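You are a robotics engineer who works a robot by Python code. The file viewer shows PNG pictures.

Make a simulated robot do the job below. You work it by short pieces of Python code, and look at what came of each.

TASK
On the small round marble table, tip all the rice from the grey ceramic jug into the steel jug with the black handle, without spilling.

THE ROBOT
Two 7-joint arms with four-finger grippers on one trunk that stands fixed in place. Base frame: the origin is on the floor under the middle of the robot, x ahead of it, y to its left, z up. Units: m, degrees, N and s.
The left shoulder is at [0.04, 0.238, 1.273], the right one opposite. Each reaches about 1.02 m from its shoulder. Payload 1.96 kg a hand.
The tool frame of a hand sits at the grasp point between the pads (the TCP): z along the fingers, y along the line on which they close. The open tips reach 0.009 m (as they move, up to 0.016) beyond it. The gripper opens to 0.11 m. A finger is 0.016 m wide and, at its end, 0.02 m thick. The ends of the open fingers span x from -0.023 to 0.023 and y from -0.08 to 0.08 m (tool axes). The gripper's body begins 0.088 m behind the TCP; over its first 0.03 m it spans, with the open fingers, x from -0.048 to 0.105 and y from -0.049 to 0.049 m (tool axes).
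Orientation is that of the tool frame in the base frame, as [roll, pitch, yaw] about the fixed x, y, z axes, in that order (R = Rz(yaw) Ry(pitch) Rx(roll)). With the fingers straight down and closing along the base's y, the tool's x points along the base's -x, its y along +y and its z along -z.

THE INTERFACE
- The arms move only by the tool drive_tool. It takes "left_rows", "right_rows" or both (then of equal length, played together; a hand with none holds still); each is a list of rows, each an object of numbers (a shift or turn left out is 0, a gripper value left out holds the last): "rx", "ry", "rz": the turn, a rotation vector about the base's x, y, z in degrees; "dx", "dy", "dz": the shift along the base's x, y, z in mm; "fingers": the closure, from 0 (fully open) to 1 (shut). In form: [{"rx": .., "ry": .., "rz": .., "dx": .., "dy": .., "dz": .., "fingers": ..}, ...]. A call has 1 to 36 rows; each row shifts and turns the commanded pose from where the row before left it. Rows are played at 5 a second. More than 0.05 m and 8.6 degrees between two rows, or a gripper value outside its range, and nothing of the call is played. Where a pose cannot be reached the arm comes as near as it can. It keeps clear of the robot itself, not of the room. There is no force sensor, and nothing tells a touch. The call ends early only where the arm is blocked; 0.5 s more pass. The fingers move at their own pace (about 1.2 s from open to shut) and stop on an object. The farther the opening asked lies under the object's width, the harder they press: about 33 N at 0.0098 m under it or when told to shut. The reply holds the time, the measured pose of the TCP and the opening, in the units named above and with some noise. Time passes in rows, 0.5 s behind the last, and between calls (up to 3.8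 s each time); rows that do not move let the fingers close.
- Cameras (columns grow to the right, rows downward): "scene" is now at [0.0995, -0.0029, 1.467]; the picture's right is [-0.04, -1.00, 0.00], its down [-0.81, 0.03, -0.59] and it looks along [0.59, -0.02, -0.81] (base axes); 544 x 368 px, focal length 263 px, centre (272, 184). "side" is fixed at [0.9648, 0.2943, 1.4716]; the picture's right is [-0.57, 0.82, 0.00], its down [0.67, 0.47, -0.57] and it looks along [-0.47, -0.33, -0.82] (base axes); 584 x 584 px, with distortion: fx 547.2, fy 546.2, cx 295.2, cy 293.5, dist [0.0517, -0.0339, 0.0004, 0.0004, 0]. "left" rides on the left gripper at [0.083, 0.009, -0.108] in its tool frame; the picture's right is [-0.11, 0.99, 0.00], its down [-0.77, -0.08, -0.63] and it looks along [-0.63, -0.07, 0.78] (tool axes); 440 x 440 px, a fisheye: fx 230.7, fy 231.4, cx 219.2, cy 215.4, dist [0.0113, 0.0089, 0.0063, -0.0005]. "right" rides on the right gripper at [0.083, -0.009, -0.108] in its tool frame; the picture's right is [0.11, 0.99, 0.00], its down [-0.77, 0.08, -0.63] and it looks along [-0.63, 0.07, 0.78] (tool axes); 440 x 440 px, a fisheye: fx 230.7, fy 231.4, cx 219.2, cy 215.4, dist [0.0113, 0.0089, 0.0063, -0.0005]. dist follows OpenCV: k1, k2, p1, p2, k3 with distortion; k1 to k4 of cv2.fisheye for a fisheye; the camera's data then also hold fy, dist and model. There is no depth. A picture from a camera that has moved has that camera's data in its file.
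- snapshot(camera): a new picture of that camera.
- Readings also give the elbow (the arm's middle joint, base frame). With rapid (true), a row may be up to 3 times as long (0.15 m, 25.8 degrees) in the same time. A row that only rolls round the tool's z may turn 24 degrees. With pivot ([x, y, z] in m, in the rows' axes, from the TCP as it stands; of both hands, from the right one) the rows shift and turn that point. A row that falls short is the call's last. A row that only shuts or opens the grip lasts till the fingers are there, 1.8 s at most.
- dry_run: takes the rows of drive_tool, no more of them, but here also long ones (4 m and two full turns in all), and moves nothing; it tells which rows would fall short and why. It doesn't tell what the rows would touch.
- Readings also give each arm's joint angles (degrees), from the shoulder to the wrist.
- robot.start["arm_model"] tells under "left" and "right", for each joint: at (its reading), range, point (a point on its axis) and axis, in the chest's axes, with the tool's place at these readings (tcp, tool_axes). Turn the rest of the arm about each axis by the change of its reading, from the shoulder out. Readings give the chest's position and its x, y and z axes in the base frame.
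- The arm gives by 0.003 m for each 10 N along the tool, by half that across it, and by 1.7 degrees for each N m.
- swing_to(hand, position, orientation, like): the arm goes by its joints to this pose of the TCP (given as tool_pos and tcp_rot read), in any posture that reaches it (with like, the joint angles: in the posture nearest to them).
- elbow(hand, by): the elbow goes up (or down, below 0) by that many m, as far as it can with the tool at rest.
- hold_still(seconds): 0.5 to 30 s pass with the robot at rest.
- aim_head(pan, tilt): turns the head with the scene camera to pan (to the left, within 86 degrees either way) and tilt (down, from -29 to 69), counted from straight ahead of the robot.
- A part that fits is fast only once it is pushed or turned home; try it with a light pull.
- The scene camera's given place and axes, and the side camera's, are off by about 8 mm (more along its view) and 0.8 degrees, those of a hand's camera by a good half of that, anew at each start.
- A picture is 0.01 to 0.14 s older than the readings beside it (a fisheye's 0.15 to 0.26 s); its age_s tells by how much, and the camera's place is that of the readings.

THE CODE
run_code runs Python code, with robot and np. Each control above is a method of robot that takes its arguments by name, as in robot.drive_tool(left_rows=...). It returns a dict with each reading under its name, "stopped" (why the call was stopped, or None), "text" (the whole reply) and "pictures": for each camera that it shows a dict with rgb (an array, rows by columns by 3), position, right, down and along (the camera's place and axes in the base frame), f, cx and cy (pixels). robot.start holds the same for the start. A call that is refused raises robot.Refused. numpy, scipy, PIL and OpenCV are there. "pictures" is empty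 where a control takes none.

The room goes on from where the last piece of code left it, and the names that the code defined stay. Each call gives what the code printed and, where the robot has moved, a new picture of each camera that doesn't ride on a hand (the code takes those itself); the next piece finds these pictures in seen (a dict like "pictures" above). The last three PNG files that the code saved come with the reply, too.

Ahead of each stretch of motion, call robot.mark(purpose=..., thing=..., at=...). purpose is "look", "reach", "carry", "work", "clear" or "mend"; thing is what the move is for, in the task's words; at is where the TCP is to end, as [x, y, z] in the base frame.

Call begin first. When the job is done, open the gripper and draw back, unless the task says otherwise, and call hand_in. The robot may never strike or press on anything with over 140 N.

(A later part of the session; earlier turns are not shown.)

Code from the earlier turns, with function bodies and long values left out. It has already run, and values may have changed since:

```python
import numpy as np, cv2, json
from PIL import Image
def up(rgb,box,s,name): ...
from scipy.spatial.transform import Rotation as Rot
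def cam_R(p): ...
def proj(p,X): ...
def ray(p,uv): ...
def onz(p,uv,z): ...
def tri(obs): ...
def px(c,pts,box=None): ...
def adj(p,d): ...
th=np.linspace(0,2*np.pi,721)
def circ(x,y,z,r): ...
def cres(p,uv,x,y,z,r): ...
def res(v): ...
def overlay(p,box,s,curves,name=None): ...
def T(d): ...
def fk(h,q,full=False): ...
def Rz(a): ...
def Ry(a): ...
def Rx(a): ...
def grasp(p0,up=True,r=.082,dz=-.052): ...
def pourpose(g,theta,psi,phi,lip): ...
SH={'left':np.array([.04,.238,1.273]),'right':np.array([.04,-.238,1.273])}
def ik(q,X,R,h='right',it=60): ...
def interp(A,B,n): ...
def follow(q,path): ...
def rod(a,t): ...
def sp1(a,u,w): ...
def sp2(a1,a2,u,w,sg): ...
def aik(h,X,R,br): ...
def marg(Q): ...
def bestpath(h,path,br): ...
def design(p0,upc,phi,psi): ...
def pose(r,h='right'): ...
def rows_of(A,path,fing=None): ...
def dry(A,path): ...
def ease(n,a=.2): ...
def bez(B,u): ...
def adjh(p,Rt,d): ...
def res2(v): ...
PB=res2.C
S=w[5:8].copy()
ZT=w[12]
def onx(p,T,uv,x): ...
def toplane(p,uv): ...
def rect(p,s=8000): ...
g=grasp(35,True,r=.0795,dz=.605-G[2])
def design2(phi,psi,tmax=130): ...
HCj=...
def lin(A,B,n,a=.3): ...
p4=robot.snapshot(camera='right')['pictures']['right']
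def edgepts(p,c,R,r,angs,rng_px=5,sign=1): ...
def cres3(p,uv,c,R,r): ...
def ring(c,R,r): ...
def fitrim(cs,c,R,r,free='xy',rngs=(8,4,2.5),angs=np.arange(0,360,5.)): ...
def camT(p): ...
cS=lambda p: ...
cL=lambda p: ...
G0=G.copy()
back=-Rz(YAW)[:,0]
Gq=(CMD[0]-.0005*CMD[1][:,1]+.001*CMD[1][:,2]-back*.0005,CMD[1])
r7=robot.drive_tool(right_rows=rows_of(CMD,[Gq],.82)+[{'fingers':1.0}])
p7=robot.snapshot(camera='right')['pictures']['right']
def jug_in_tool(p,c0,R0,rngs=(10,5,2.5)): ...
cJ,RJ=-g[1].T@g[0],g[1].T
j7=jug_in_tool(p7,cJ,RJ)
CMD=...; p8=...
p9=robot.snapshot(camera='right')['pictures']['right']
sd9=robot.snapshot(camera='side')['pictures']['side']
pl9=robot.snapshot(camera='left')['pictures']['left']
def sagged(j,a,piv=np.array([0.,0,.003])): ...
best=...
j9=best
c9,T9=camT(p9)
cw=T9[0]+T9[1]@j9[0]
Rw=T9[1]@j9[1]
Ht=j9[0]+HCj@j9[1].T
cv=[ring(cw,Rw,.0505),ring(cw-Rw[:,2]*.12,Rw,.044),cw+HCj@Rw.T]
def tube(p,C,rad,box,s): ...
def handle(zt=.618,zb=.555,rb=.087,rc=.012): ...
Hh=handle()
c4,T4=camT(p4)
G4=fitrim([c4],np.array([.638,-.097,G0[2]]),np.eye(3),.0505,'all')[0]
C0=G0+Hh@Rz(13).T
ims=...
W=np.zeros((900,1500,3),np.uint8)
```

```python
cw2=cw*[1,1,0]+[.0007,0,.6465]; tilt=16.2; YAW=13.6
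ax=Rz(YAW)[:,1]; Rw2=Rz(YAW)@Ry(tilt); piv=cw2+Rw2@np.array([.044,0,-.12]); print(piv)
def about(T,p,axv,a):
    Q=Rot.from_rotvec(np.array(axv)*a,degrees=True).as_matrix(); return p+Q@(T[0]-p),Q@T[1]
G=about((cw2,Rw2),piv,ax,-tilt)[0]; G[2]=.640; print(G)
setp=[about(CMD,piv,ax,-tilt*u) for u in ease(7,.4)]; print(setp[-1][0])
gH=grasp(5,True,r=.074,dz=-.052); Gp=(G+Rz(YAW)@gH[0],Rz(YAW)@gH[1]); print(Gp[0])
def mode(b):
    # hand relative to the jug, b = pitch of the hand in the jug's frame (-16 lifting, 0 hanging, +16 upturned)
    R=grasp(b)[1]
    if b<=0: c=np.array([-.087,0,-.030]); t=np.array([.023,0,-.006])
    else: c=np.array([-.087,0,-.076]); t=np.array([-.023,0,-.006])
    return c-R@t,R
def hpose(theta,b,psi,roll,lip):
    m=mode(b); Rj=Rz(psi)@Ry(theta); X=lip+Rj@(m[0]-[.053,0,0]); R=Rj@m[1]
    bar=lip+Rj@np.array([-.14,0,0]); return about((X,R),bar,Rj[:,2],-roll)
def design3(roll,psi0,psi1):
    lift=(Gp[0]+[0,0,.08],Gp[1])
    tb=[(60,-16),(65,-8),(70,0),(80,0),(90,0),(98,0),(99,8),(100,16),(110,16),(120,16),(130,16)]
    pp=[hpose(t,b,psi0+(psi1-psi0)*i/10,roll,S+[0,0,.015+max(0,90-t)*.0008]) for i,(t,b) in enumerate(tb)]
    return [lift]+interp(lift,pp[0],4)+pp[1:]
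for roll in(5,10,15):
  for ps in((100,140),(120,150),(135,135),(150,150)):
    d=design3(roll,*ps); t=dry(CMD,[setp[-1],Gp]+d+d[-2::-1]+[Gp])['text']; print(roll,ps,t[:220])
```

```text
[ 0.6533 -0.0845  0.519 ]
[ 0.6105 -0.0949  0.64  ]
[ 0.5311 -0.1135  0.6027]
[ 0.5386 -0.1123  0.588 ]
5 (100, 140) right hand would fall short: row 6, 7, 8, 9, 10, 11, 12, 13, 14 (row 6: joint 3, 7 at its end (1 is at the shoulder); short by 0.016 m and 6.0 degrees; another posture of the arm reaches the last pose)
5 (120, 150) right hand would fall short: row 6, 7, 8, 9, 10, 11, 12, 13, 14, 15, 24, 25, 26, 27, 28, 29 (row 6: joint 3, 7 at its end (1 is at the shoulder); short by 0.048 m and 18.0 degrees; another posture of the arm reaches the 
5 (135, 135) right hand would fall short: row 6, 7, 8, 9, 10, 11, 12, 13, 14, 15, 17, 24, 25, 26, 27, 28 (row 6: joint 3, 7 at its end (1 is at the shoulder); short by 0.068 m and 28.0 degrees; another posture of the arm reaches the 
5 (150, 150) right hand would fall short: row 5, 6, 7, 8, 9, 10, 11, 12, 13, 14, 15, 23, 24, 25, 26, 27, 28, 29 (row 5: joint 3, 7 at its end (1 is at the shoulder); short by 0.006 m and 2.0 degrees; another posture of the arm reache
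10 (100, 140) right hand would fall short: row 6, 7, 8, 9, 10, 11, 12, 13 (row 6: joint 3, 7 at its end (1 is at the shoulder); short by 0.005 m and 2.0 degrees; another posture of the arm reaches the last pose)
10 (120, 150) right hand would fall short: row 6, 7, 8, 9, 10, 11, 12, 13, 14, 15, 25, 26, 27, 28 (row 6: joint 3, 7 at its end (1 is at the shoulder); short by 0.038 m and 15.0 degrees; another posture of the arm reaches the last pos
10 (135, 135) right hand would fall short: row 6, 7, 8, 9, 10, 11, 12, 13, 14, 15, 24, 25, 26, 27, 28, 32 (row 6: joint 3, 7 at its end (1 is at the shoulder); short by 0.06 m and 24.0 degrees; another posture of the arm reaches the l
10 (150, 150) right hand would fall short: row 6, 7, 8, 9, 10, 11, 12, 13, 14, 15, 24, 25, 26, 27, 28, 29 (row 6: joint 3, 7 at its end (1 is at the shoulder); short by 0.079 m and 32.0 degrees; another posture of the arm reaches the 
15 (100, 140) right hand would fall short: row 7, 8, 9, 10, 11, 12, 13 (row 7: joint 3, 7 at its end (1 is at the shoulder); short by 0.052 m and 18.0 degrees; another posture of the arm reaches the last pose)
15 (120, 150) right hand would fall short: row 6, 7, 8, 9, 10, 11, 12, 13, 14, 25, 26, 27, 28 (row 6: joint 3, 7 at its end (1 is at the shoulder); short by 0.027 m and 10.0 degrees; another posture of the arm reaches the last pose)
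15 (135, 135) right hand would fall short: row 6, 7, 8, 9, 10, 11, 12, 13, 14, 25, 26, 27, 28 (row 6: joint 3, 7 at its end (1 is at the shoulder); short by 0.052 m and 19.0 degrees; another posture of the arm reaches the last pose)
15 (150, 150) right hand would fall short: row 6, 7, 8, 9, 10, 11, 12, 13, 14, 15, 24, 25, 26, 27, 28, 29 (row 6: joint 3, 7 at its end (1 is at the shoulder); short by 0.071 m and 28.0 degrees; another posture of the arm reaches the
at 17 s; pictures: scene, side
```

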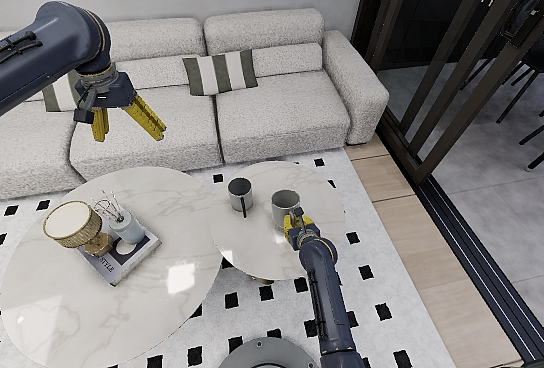

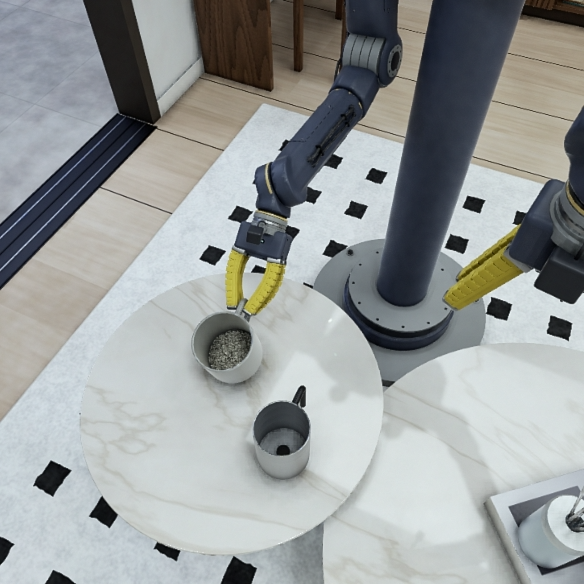

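```python
d=design3(10,125,150); tail=d[4:5]+d[6::2]
for yw in(15,30,45,65):
  out=[]
  for pt in(5,20,35):
    via=(Gp[0]+[.02,-.01,.09],Rz(yw)@grasp(pt)[1]); via2=(Gp[0]+[.07,.0,.11],Rz(yw+15)@grasp(max(pt,25)+10)[1])
    t=dry(CMD,[setp[-1],Gp,(Gp[0]+[0,0,.04],Gp[1]),via,via2]+tail)['text']; print(yw,pt,t[:150])
print(len(tail))
for br in(1,-1):
    print(br); print(aik('right',*Gp,br)[30:90:6].round())
```

```text
15 5 right hand would fall short: row 6, 7, 8 (row 6: the arm is stretched; short by 0.054 m and 23.0 degrees; another posture of the arm reaches the last 
15 20 right hand would fall short: row 6, 7, 8 (row 6: the arm is stretched; short by 0.056 m and 23.0 degrees; another posture of the arm reaches the last 
15 35 right hand would fall short: row 6, 7, 8 (row 6: the arm is stretched; short by 0.055 m and 23.0 degrees; another posture of the arm reaches the last 
30 5 right hand would fall short: row 6, 7, 8 (row 6: the arm is stretched; short by 0.064 m and 23.0 degrees; another posture of the arm reaches the last 
30 20 right hand would fall short: row 6, 7, 8 (row 6: the arm is stretched; short by 0.064 m and 23.0 degrees; another posture of the arm reaches the last 
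30 35 right hand would fall short: row 6, 7, 8 (row 6: the arm is stretched; short by 0.062 m and 22.0 degrees; another posture of the arm reaches the last 
45 5 right hand would fall short: row 6, 7, 8, 9, 10 (row 6: joint 3, 7 at its end (1 is at the shoulder); short by 0.194 m and 55.0 degrees; another postu
45 20 right hand would fall short: row 6, 7, 8, 9, 10 (row 6: joint 3, 7 at its end (1 is at the shoulder); short by 0.194 m and 55.0 degrees; another postu
45 35 right hand would fall short: row 6, 7, 8 (row 6: the arm is stretched; short by 0.07 m and 20.0 degrees; another posture of the arm reaches the last p
65 5 right hand would fall short: row 5, 6, 7, 8, 9, 10 (row 5: joint 3, 7 at its end (1 is at the shoulder); short by 0.028 m and 17.0 degrees; another po
65 20 right hand would fall short: row 5, 6, 7, 8, 9, 10 (row 5: joint 3, 7 at its end (1 is at the shoulder); short by 0.034 m and 13.0 degrees; another po
65 35 right hand would fall short: row 5, 6, 7, 8, 9, 10 (row 5: joint 3, 7 at its end (1 is at the shoulder); short by 0.037 m and 12.0 degrees; another po
6
1
[[  21.   19.  -86.   57.   75.   68.  124.]
 [  16.   18.  -74.   57.   67.   61.  126.]
 [  11.   16.  -62.   57.   58.   53.  130.]
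 [   7.   14.  -50.   57.   47.   46.  136.]
 [   3.   10.  -38.   57.   33.   40.  144.]
 [   0.    5.  -26.   57.   15.   36.  156.]
 [  -1.    0.  -14.   57.   -8.   34.  170.]
 [  -2.   -5.   -2.   57.  -32.   36. -176.]
 [  -2.  -11.   10.   57.  -53.   40. -166.]
 [  -0.  -16.   22.   57.  -71.   46. -161.]]
-1
[[  21.   19.  -86.   57.  -68.  -68.  -19.]
 [  16.   18.  -74.   57.  -80.  -61.  -21.]
 [  11.   16.  -62.   57.  -94.  -53.  -22.]
 [   7.   14.  -50.   57. -109.  -46.  -20.]
 [   3.   10.  -38.   57. -126.  -40.  -15.]
 [   0.    5.  -26.   57. -147.  -36.   -5.]
 [  -1.    0.  -14.   57. -170.  -34.    8.]
 [  -2.   -5.   -2.   57.  167.  -36.   22.]
 [  -2.  -11.   10.   57.  148.  -40.   34.]
 [  -0.  -16.   22.   57.  133.  -46.   43.]]
at 17 s; pictures: scene, side
```

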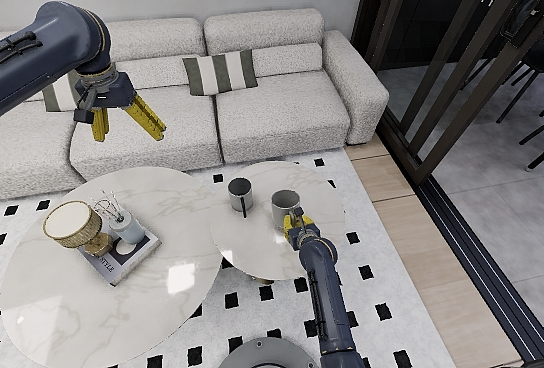

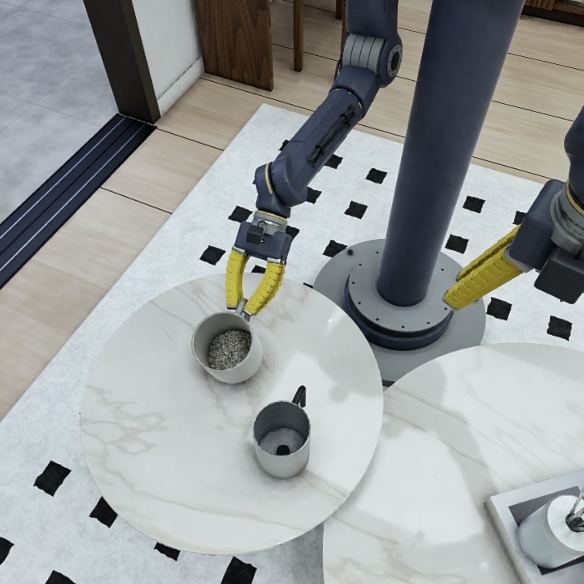

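```python
tb=[(45,-16),(60,-16),(65,-8),(70,0),(80,0),(90,0),(98,0),(99,8),(100,16),(110,16),(120,16),(130,16)]
PS=list(range(60,171,10))
for roll in(0,10,15):
    print('roll',roll,PS)
    for t,b in tb:
        print((t,b),[int(1000*np.linalg.norm((lambda X,R:X-R[:,2]*.228)(*hpose(t,b,ps,roll,S+[0,0,.012+max(0,90-t)*.0008]-.008*Rz(ps)[:,0]))-SH['right'])) for ps in PS])
```

```text
roll 0 [60, 70, 80, 90, 100, 110, 120, 130, 140, 150, 160, 170]
(45, -16) [657, 698, 743, 792, 841, 891, 938, 983, 1023, 1060, 1091, 1117]
(60, -16) [644, 678, 718, 760, 803, 847, 889, 928, 964, 997, 1025, 1048]
(65, -8) [648, 677, 710, 746, 784, 821, 857, 892, 923, 952, 976, 997]
(70, 0) [667, 689, 715, 743, 772, 801, 830, 858, 883, 907, 926, 943]
(80, 0) [700, 715, 731, 750, 770, 790, 810, 829, 847, 863, 878, 889]
(90, 0) [743, 750, 758, 767, 776, 786, 796, 806, 815, 824, 831, 837]
(98, 0) [781, 782, 783, 784, 786, 788, 789, 791, 792, 794, 795, 796]
(99, 8) [812, 809, 806, 803, 799, 795, 790, 786, 782, 778, 775, 772]
(100, 16) [844, 838, 831, 823, 814, 805, 795, 786, 776, 767, 760, 753]
(110, 16) [897, 886, 873, 857, 841, 823, 804, 785, 766, 749, 733, 719]
(120, 16) [950, 935, 917, 896, 872, 847, 820, 793, 766, 740, 716, 695]
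(130, 16) [1004, 985, 963, 937, 908, 877, 843, 809, 775, 742, 711, 684]
roll 10 [60, 70, 80, 90, 100, 110, 120, 130, 140, 150, 160, 170]
(45, -16) [637, 673, 716, 763, 812, 861, 910, 956, 999, 1039, 1073, 1102]
(60, -16) [623, 653, 689, 730, 773, 816, 859, 901, 939, 975, 1006, 1033]
(65, -8) [627, 651, 680, 714, 750, 788, 826, 862, 896, 928, 956, 981]
(70, 0) [646, 663, 684, 709, 737, 767, 797, 826, 854, 881, 905, 926]
(80, 0) [680, 689, 701, 717, 735, 755, 775, 796, 817, 837, 855, 872]
(90, 0) [723, 725, 728, 734, 742, 751, 761, 773, 784, 796, 808, 819]
(98, 0) [761, 757, 754, 753, 752, 752, 754, 757, 761, 766, 771, 777]
(99, 8) [794, 787, 779, 772, 766, 761, 756, 753, 751, 750, 751, 753]
(100, 16) [827, 817, 806, 795, 784, 773, 763, 754, 746, 740, 736, 734]
(110, 16) [881, 865, 848, 830, 811, 791, 772, 753, 736, 721, 709, 700]
(120, 16) [935, 916, 894, 870, 843, 816, 789, 761, 735, 712, 692, 675]
(130, 16) [988, 966, 940, 912, 880, 847, 812, 778, 745, 714, 686, 664]
roll 15 [60, 70, 80, 90, 100, 110, 120, 130, 140, 150, 160, 170]
(45, -16) [630, 664, 704, 750, 798, 847, 896, 943, 988, 1028, 1064, 1095]
(60, -16) [615, 643, 677, 716, 758, 802, 845, 888, 928, 964, 997, 1026]
(65, -8) [619, 640, 667, 700, 735, 773, 811, 848, 883, 917, 947, 973]
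(70, 0) [638, 652, 671, 695, 722, 751, 781, 811, 841, 869, 895, 918]
(80, 0) [671, 678, 688, 702, 719, 739, 760, 781, 803, 825, 845, 864]
(90, 0) [715, 714, 715, 720, 726, 735, 745, 757, 770, 784, 798, 811]
(98, 0) [753, 747, 741, 738, 736, 736, 738, 742, 747, 753, 761, 770]
(99, 8) [786, 776, 767, 758, 751, 745, 741, 738, 737, 738, 741, 746]
(100, 16) [820, 808, 795, 782, 770, 758, 748, 739, 733, 728, 726, 727]
(110, 16) [873, 856, 837, 817, 797, 777, 757, 739, 722, 709, 699, 692]
(120, 16) [927, 906, 883, 857, 830, 802, 774, 747, 722, 700, 682, 668]
(130, 16) [981, 957, 929, 899, 866, 832, 798, 764, 731, 702, 676, 657]
at 17 s; pictures: none, as the robot has not moved
```

```python
sched=[(60,-16,85),(70,0,100),(80,0,108),(90,0,118),(98,0,128),(100,16,142),(115,16,150),(130,16,156)]
def sp(roll): return [hpose(t,b,ps,roll,S+[0,0,.012+max(0,90-t)*.0008]-.008*Rz(ps)[:,0]) for t,b,ps in sched]
tail=sp(10); print([x[0].round(3) for x in tail])
for yw in(15,25,35,45):
  for pt in(5,15,25):
    via=(Gp[0]+[.03,-.0,.09],Rz(yw)@grasp(pt)[1]); via2=(Gp[0]+[.08,.02,.11],Rz(yw+20)@grasp(max(pt,20)+10)[1])
    fw=[(Gp[0]+[0,0,.04],Gp[1]),via,via2]+tail
    t=dry(CMD,[setp[-1],Gp]+fw+fw[-2::-1]+[Gp])['text']; print(yw,pt,t[:170])
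```

```text
[array([ 0.704, -0.028,  0.762]), array([ 0.731, -0.014,  0.776]), array([0.739, 0.008, 0.783]), array([0.741, 0.034, 0.786]), array([0.738, 0.055, 0.792]), array([0.745, 0.064, 0.788]), array([0.717, 0.087, 0.791]), array([0.684, 0.102, 0.786])]
15 5 every row is in reach
15 15 every row is in reach
15 25 every row is in reach
25 5 every row is in reach
25 15 every row is in reach
25 25 every row is in reach
35 5 right hand would fall short: row 6, 7, 8, 9, 10, 23 (row 6: joint 3, 7 at its end (1 is at the shoulder); short by 0.063 m and 14.0 degrees; another posture of the arm re
35 15 right hand would fall short: row 6, 7, 8, 9, 10 (row 6: joint 3, 7 at its end (1 is at the shoulder); short by 0.062 m and 14.0 degrees; another posture of the arm reache
35 25 every row is in reach
45 5 right hand would fall short: row 6, 7, 8, 9, 10, 11 (row 6: joint 3, 7 at its end (1 is at the shoulder); short by 0.114 m and 19.0 degrees; another posture of the arm re
45 15 right hand would fall short: row 6, 7, 8, 9, 10, 11, 23 (row 6: joint 3, 7 at its end (1 is at the shoulder); short by 0.115 m and 19.0 degrees; another posture of the ar
45 25 every row is in reach
at 17 s; pictures: scene, side
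```

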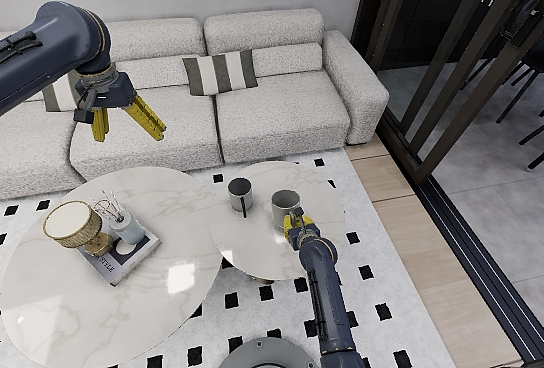

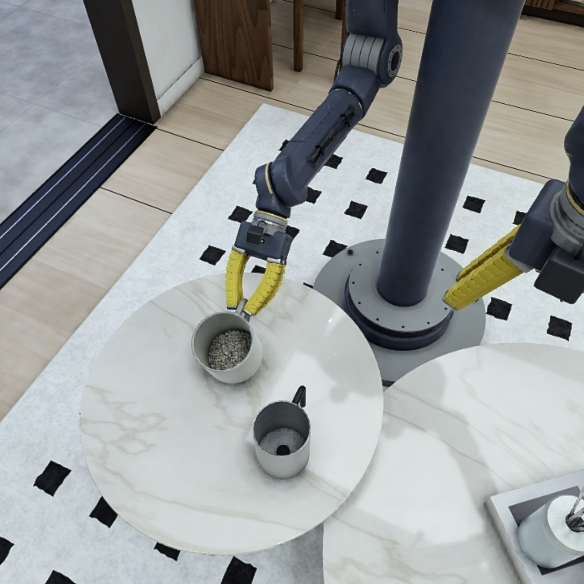

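```python
mv=lin(setp[-1],Gp,7,.4)
path=setp+[setp[-1]]*2+mv; fing=[1.]*7+[.70]*9
via=(Gp[0]+[.03,0,.09],Rz(22)@grasp(18)[1]); via2=(Gp[0]+[.08,.02,.11],Rz(42)@grasp(32)[1])
t=dry(CMD,path+[(Gp[0]+[0,0,.04],Gp[1]),via,via2]+tail)['text']; print(t)
if t.startswith('every'):
    robot.mark(purpose='mend',thing='grey ceramic jug',at=[float(x) for x in Gp[0]])
    r10=robot.drive_tool(right_rows=rows_of(CMD,path,fing)); CMD=path[-1]; print(r10['text'],Gp[0])
    p10=robot.snapshot(camera='right')['pictures']['right']; c10,T10=camT(p10); sd10=robot.snapshot(camera='side')['pictures']['side']; pl10=robot.snapshot(camera='left')['pictures']['left']
    o=fitrim([c10],G,Rz(YAW),.0505,'all',(10,5,2.5)); print(o); o2=fitrim([cS(sd10)],G,Rz(YAW),.0505,'xy',(5,3,2)); print(o2[0],o2[3:])
    overlay(c10,(70,0,370,280),3,[ring(o[0],o[1],.0505),o[0]+Hh@Rz(YAW).T],'a.png'); up(sd10['rgb'],(190,240,310,390),7,'b.png'); up(pl10['rgb'],(15,50,125,170),8,'c.png')
```

```text
every row is in reach
t: 21.3
left_tool_pos: [0.6086, 0.3156, 1.0203]
left_tcp_rot: [-180.0, 0.0, 179.9]
left_opening: 0.1104
left_joint angles: [71.7, 46.8, -66.1, 97.5, 123.9, -127.0, 92.1]
left_elbow: [0.3511, 0.5351, 1.1825]
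right_tool_pos: [0.5394, -0.111, 0.5882]
right_tcp_rot: [178.9, -84.8, 14.8]
right_opening: 0.0347
right_joint angles: [1.5, 6.9, -30.5, 56.9, 22.2, 37.0, 151.2]
right_elbow: [0.0794, -0.2743, 0.8341]
right joints allow a turn about the tool's z of: [40.0, -200.0]
chest position: [0.0006, 0.0002, 1.2723]
chest axes: [[1.0, 0.0, -0.0001], [0.0, 1.0, 0.0], [0.0001, 0.0, 1.0]]
head pan, tilt: [-2.1, 53.8] [ 0.5386 -0.1123  0.588 ]
(array([ 0.6107, -0.0914,  0.641 ]), array([[ 0.9719, -0.2352,  0.004 ],
       [ 0.2351,  0.9719,  0.011 ],
       [-0.0065, -0.0098,  0.9999]]), 0.0505, np.float64(0.13985853459838582), 72)
[ 0.6131 -0.0926  0.64  ] (np.float64(0.04315298380690427), 72)
at 21 s; pictures: scene, side, a.png, b.png, c.png
```

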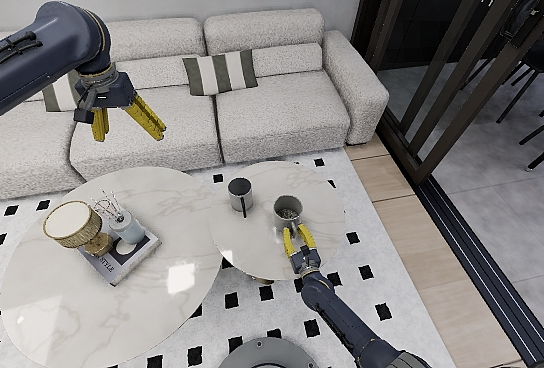

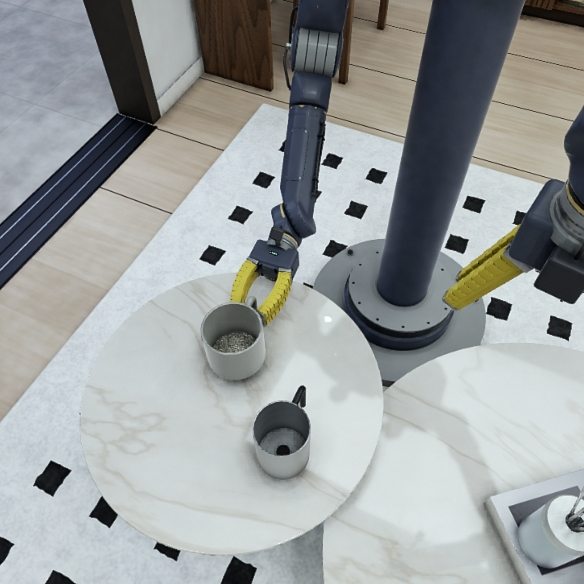

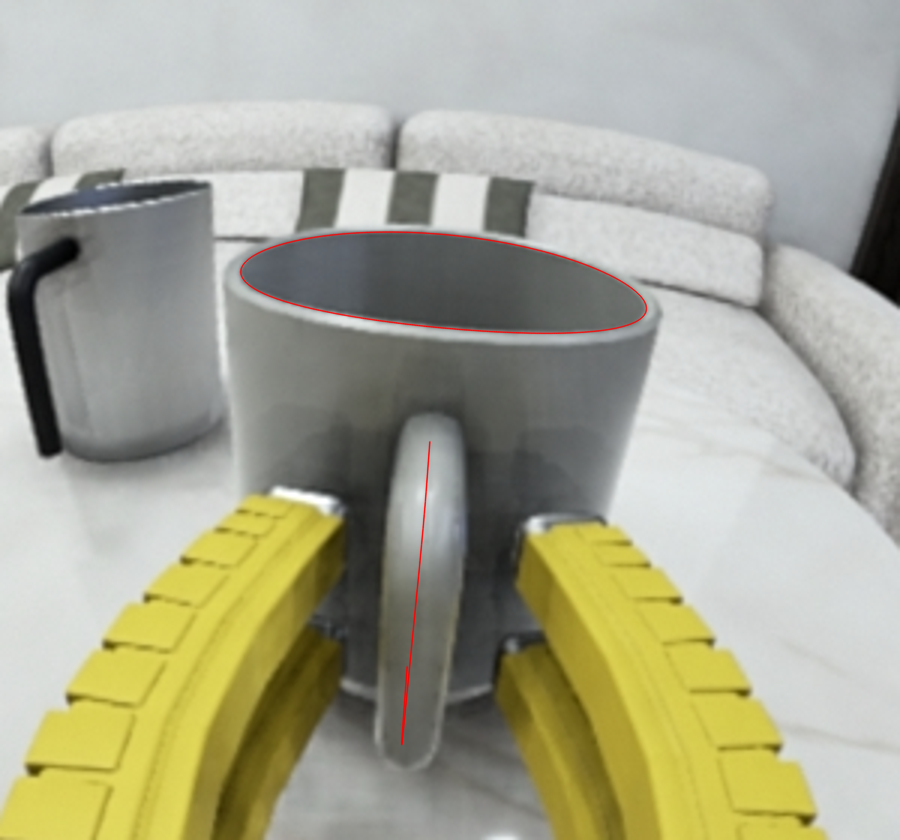

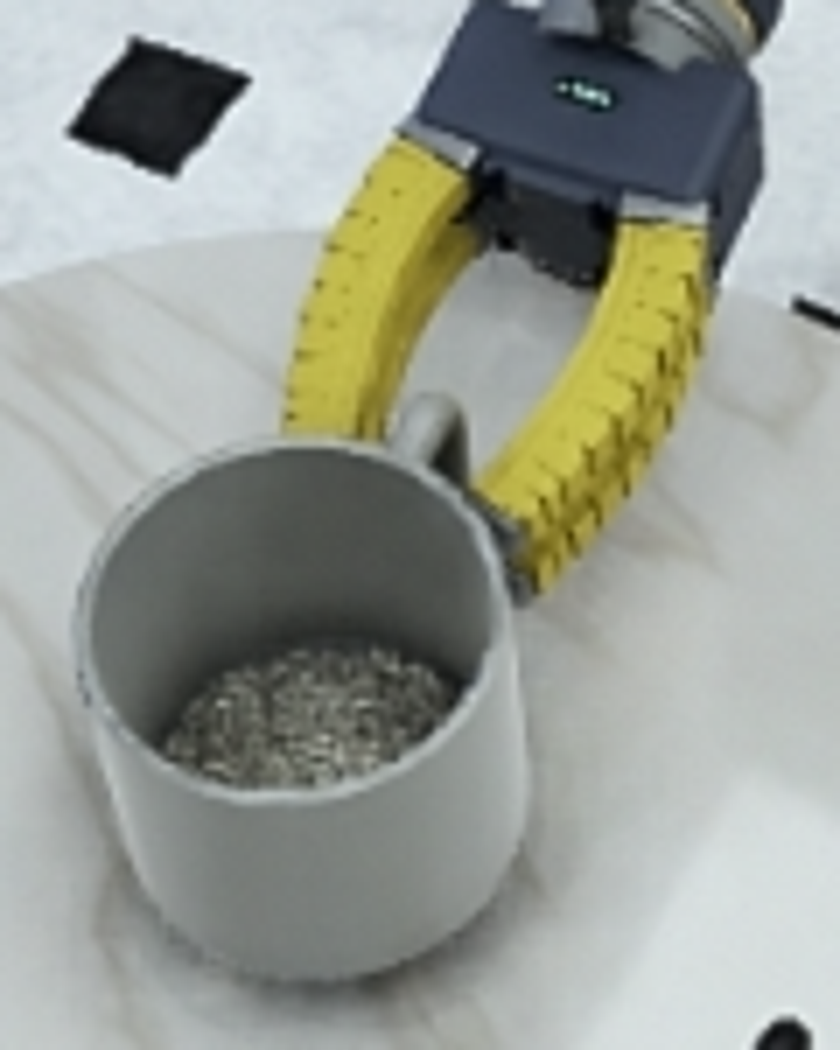

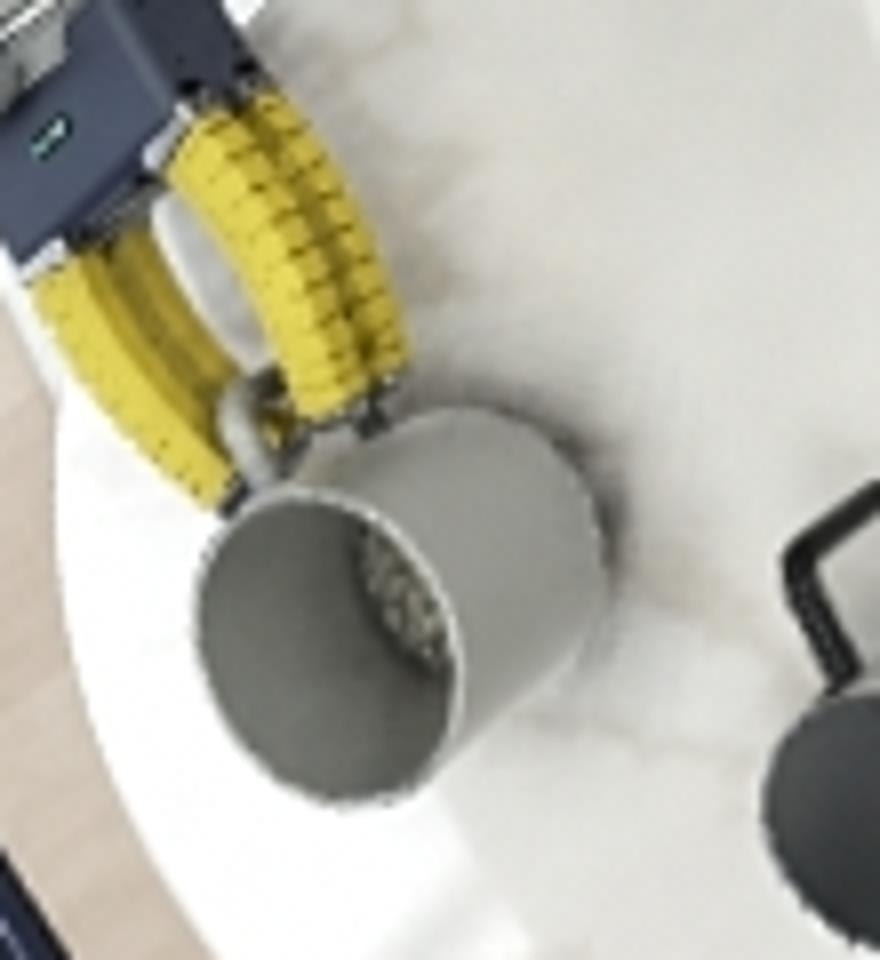

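```python
r11=robot.drive_tool(right_rows=[{'fingers':1.0}]); print(r11['right_opening'],r11['right_tool_pos'],r11['right_tcp_rot'])
p11=robot.snapshot(camera='right')['pictures']['right']
j10=(T10[1].T@(o[0]-T10[0]),T10[1].T@o[1]); j11=jug_in_tool(p11,*j10); print(j10[0],j10[1][:,2]); print(j11[0],j11[1][:,2],j11[2:])
overlay(p11,(70,0,370,280),3,[],'a.png'); up(robot.snapshot(camera='side')['pictures']['side']['rgb'],(190,240,310,390),7,'b.png')
```

```text
0.0001 [0.54, -0.112, 0.5891] [178.8, -84.8, 14.8]
[ 0.0591 -0.0028  0.0684] [ 0.9965 -0.0073 -0.0827]
[ 0.0576 -0.0015  0.0649] [ 0.9974 -0.003  -0.0723] (np.float64(0.11148525609005171), 72)
at 22 s; pictures: scene, side, a.png, b.png
```

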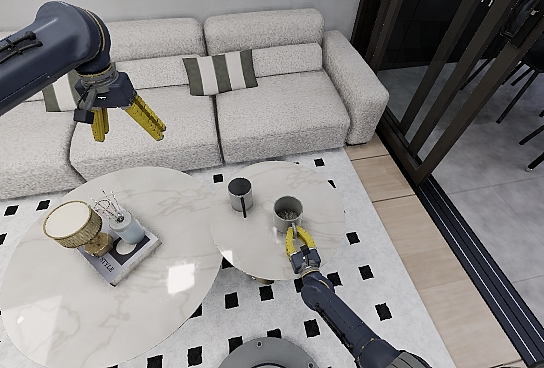

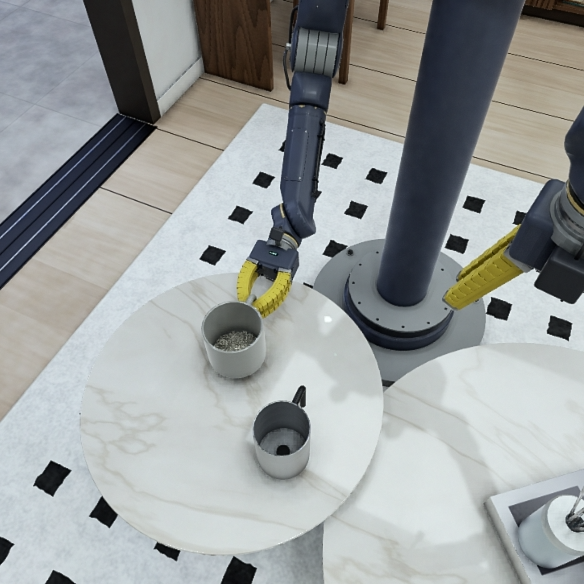

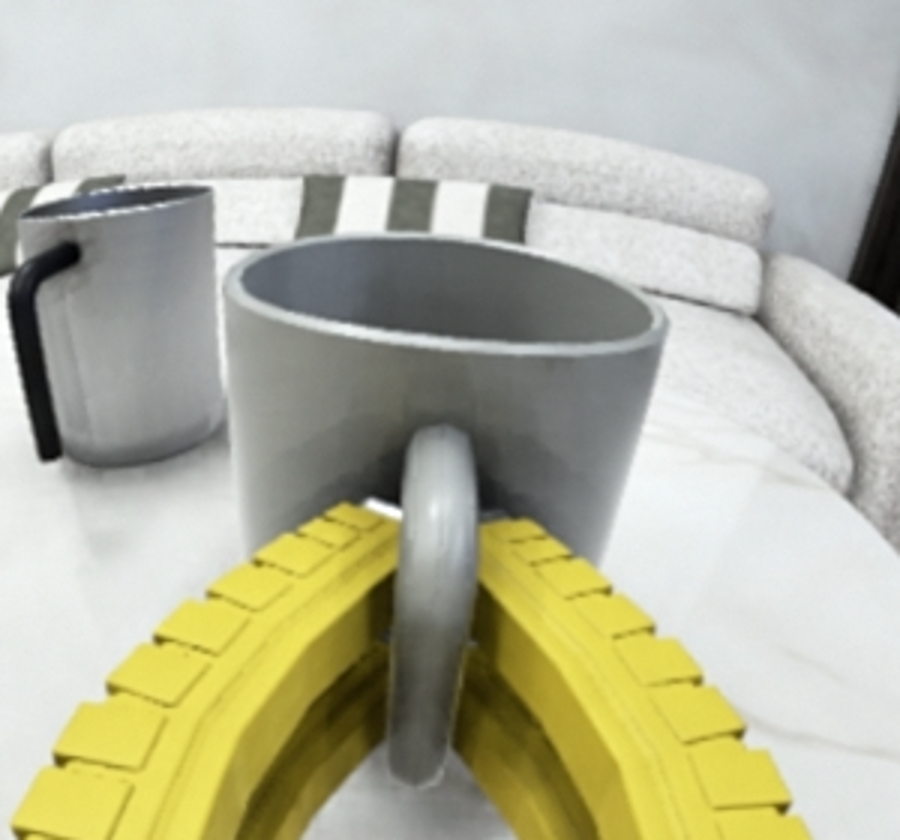

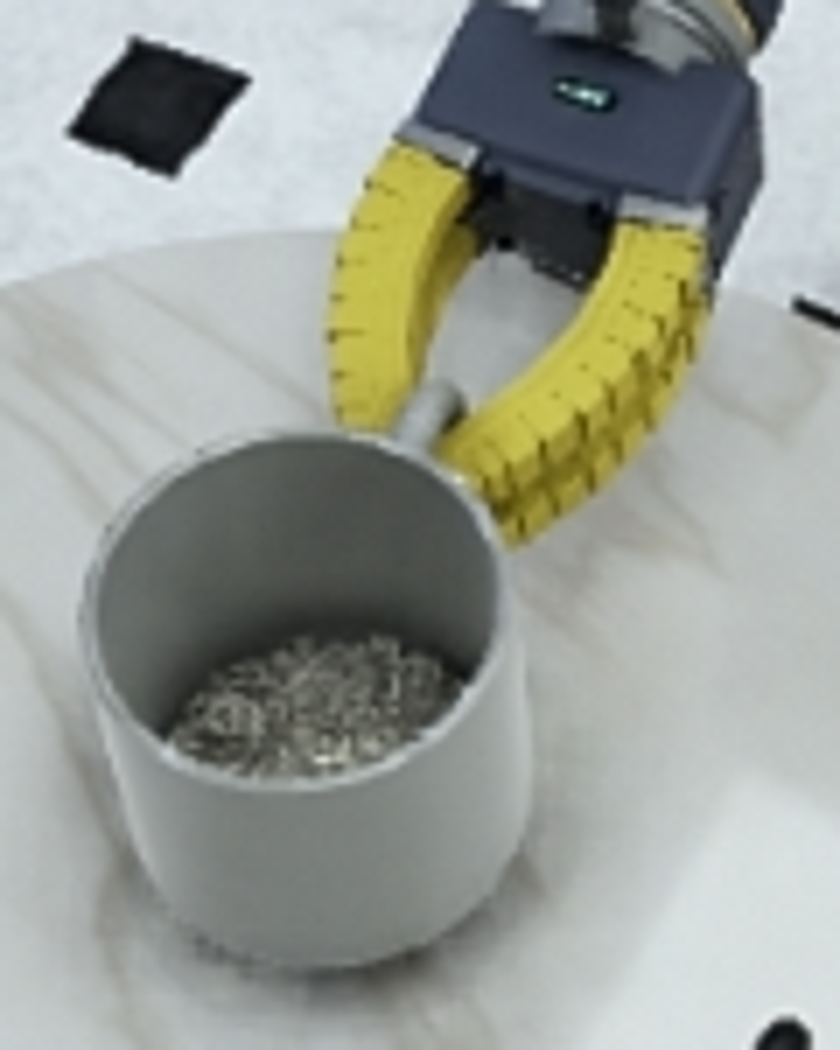

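```python
L1=(CMD[0]+[.004,0,.05],CMD[1]); path=lin(CMD,L1,8,.45)
robot.mark(purpose='carry',thing='grey ceramic jug',at=[float(x) for x in L1[0]])
r12=robot.drive_tool(right_rows=rows_of(CMD,path,1.0)); CMD=L1; print(r12['text'])
def look(j,tag=None,sags=(0,-6,6,12,18),box=(70,0,370,300)):
    p=robot.snapshot(camera='right')['pictures']['right']
    c=[]
    for a in sags:
        try: c.append(jug_in_tool(p,*sagged(j,a,np.array([0,0,-.012]))))
        except Exception as e: pass
    b=max(c,key=lambda j:j[3]-40*j[2]); cam,T=camT(p); cw=T[0]+T[1]@b[0]; Rw=T[1]@b[1]
    print('in tool',b[0],b[1][:,2],'b=%.1f'%np.degrees(np.arctan2(-b[1][2,2],b[1][0,2])),np.round(b[2:],2)); print('world',cw,Rw[:,2],'tilt %.1f dir %.1f'%(np.degrees(np.arccos(Rw[2,2])),np.degrees(np.arctan2(Rw[1,2],Rw[0,2]))))
    if tag: overlay(cam,box,3,[ring(cw,Rw,.0505),circ(*S,.0444)],tag)
    return b,cw,Rw,cam,T
j12,cw,Rw,c12,T12=look(j11,'a.png'); print('base low',ring(cw-Rw[:,2]*.12,Rw,.044)[:,2].min()-ZT)
up(robot.snapshot(camera='side')['pictures']['side']['rgb'],(180,230,310,390),6,'b.png')
```

```text
t: 24.3
left_tool_pos: [0.6087, 0.3157, 1.0201]
left_tcp_rot: [-180.0, 0.0, 179.9]
left_opening: 0.1104
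left_joint angles: [71.7, 46.8, -66.1, 97.5, 123.9, -127.0, 92.1]
left_elbow: [0.3511, 0.5351, 1.1825]
right_tool_pos: [0.5423, -0.1109, 0.6384]
right_tcp_rot: [179.2, -84.3, 14.4]
right_opening: 0.0001
right_joint angles: [-3.3, 7.2, -25.1, 71.7, 27.7, 23.9, 148.3]
right_elbow: [0.048, -0.281, 0.8296]
right joints allow a turn about the tool's z of: [50.0, -190.0]
chest position: [0.0007, 0.0002, 1.2723]
chest axes: [[1.0, 0.0, -0.0002], [0.0, 1.0, 0.0], [0.0002, 0.0, 1.0]]
head pan, tilt: [-2.1, 53.8]
in tool [ 0.0261 -0.0113  0.0719] [0.9561 0.0113 0.2928] b=-17.0 [ 0.27 33.  ]
world [ 0.613  -0.0845  0.6581] [0.3771 0.0802 0.9227] tilt 22.7 dir 12.0
base low 0.010996660519873025
at 24 s; pictures: scene, side, a.png, b.png
```

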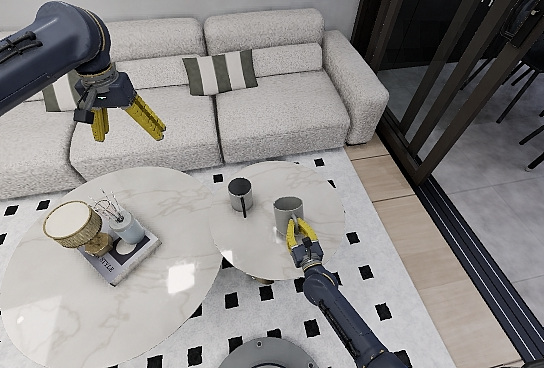

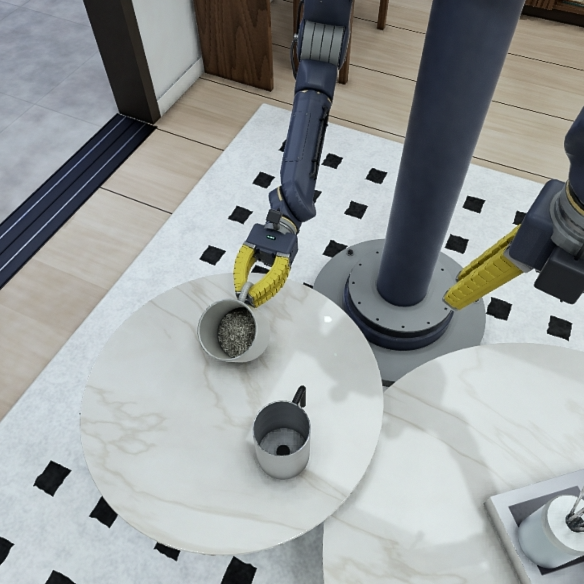

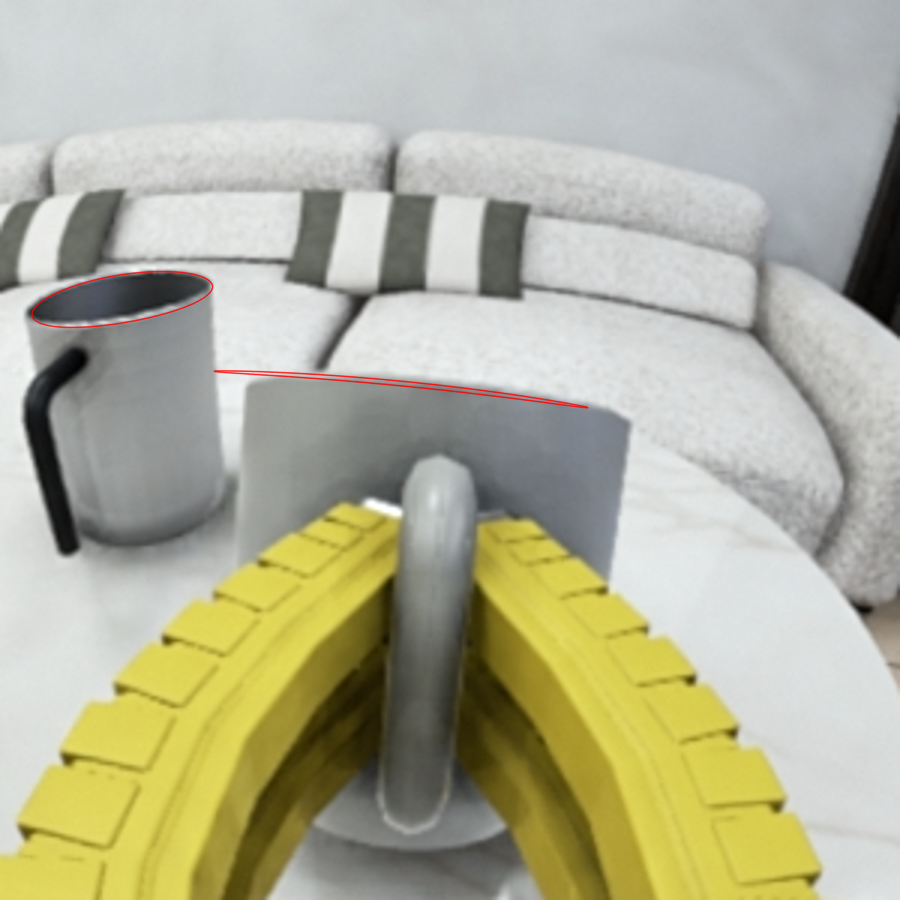

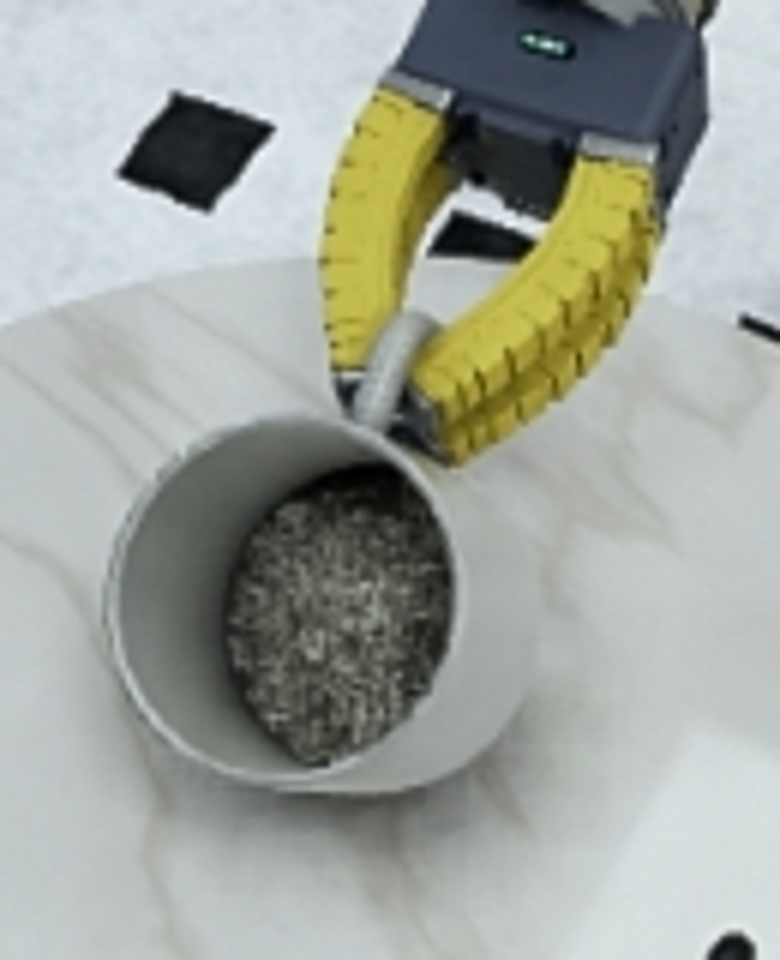

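```python
def snaps():
    return cS(robot.snapshot(camera='side')['pictures']['side']),cL(robot.snapshot(camera='left')['pictures']['left']),camT(robot.snapshot(camera='right')['pictures']['right'])
cs,cl,(cr,T)=snaps()
cw=T[0]+T[1]@np.array([.027,-.001,.073])
o=fitrim([cs,cl],cw,Rw,.0505,'all',(4,3,2)); print(o[0],o[1][:,2],o[3:]); cw,Rw=o[:2]
def report(cw,Rw,T):
    j=(T[1].T@(cw-T[0]),T[1].T@Rw); n=Rw[:,2]
    print('in tool',j[0],j[1][:,2],'b=%.1f'%np.degrees(np.arctan2(-j[1][2,2],j[1][0,2])),'| tilt %.1f dir %.1f'%(np.degrees(np.arccos(n[2])),np.degrees(np.arctan2(n[1],n[0]))))
    return j
j12=report(cw,Rw,T); print('base low',ring(cw-Rw[:,2]*.12,Rw,.044)[:,2].min()-ZT)
print((j12[0]+Hh@j12[1].T)[:,[0,2]][[0,1,4,8,9,13,16,17]])
cv=[ring(cw,Rw,.0505),ring(cw-Rw[:,2]*.12,Rw,.044),cw+Hh@Rw.T]
overlay(cr,(70,0,370,300),3,cv,'a.png'); overlay(cs,(180,230,310,390),6,cv,'b.png'); overlay(cl,(15,50,135,180),7,cv,'c.png');
```

```text
[ 0.624  -0.0926  0.6487] [0.4766 0.1071 0.8725] (np.float64(0.18787296242863727), 142)
in tool [ 0.0175 -0.001   0.0817] [0.9164 0.0081 0.4003] b=-23.6 | tilt 29.2 dir 12.7
base low 0.0030710293576443615
[[ 0.0204  0.0218]
 [ 0.028   0.0044]
 [ 0.0286 -0.0035]
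 [ 0.0218 -0.0114]
 [-0.0139 -0.027 ]
 [-0.0243 -0.0266]
 [-0.0297 -0.0208]
 [-0.0373 -0.0034]]
at 24 s; pictures: a.png, b.png, c.png
```

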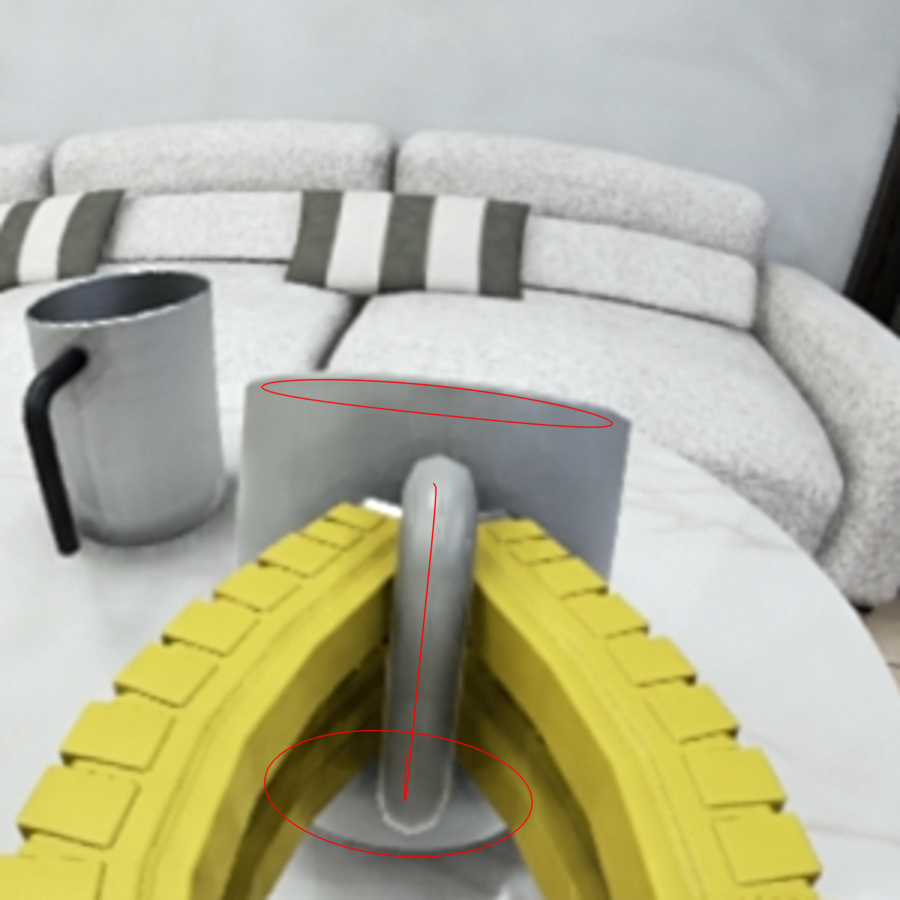

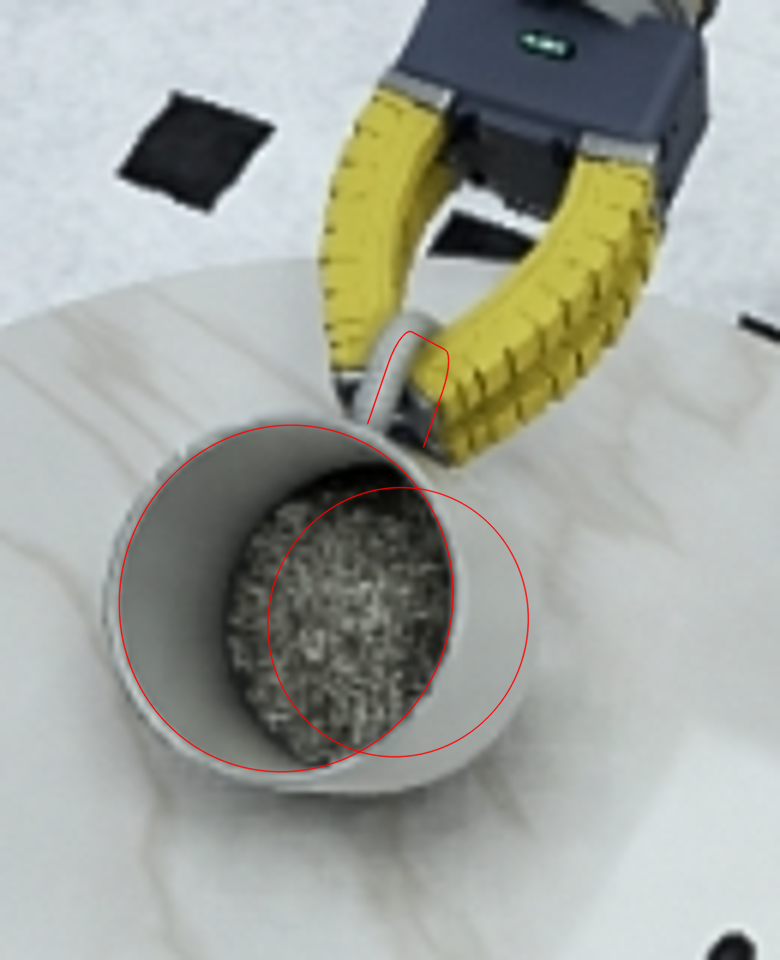

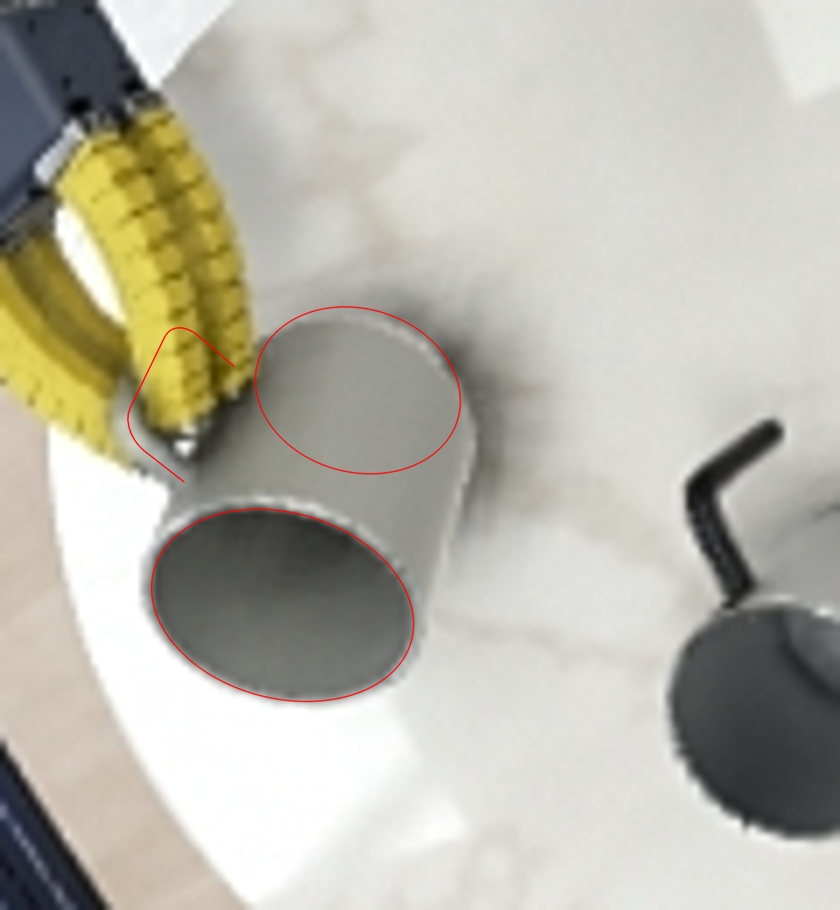

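```python
tU=np.array([.023,0,.001]); cU=j12[1].T@(tU-j12[0]); print(cU); cU[1]=0; cD=cU*[1,0,-1]+[0,0,2*(.5865-G0[2])]; tD=tU*[-1,1,1]
def mode(b):
    R=grasp(b)[1]; c,t=(cU,tU) if b<=0 else (cD,tD); return c-R@t,R
def jug_of(T,b):
    m=mode(b); Rj=T[1]@m[1].T; return T[0]-Rj@m[0],Rj
# surface samples
a_=np.radians(np.arange(0,360,6.)); JP=np.array([[.055*np.cos(a),.055*np.sin(a),-z] for a in a_ for z in np.arange(0,.111,.005)]+[[.044*np.cos(a),.044*np.sin(a),-.12] for a in a_])
SHd=np.r_[np.linspace([.668,.079,.622],[.630,.071,.621],8),np.linspace([.630,.071,.621],[.628,.072,.545],10)]
def clear(c,R):
    P=c+JP@R.T; rad=np.linalg.norm(P[:,:2]-S[:2],axis=1); dd=np.hypot(np.where(P[:,2]>S[2],abs(rad-.045),np.maximum(rad-.045,0)),np.maximum(P[:,2]-S[2],0))
    return min(dd.min(),np.linalg.norm(P[:,None]-SHd,axis=2).min()-.006),P[:,2].min()-ZT
from scipy.interpolate import PchipInterpolator as PC
def hand_ypr(yw,pt): return Rz(yw)@grasp(pt)[1]
BL=-23.6
E=hpose(58,BL,78,0,S+[0,0,.042]-.014*Rz(78)[:,0]); print(E[0])
tail=[hpose(t,b,ps,ro,S+[0,0,.012+max(0,90-t)*.0008]-.008*Rz(ps)[:,0]) for t,b,ps,ro in[(64,-12,88,3),(68,0,96,6),(80,0,108,9),(90,0,118,10),(98,0,128,10),(99,12,138,10),(100,24,146,10),(115,24,153,10),(130,24,160,10)]]
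def carry(y1,p1_):
    K=np.array([np.r_[CMD[0],YAW,5],np.r_[CMD[0]+[.018,-.002,.05],y1,p1_],np.r_[.625,-.095,.735,48,30],np.r_[E[0],78,58+BL]])
    f=PC([0,.3,.65,1],K); return [(k[:3],hand_ypr(k[3],k[4])) for k in f(ease(22,.25))]
for y1,p1_ in((18,18),(22,20),(16,22),(25,24),(14,14)):
    path=carry(y1,p1_); t=dry(CMD,path+tail)['text']; print(y1,p1_,t[:200])
print(np.array([clear(*jug_of(T_,BL)) for T_ in carry(18,18)]).T.round(3))
```

```text
[-0.0761 -0.0008 -0.0273]
[ 0.687  -0.0293  0.7585]
18 18 every row is in reach
22 20 every row is in reach
16 22 every row is in reach
25 24 every row is in reach
14 14 every row is in reach
[[0.104 0.104 0.104 0.103 0.102 0.1   0.098 0.096 0.09  0.083 0.075 0.066 0.059 0.053 0.047 0.041 0.035 0.03  0.025 0.021 0.018 0.017]
 [0.004 0.007 0.011 0.017 0.024 0.031 0.038 0.045 0.052 0.059 0.065 0.071 0.077 0.082 0.086 0.09  0.094 0.097 0.1   0.101 0.102 0.102]]
at 24 s; pictures: scene, side
```

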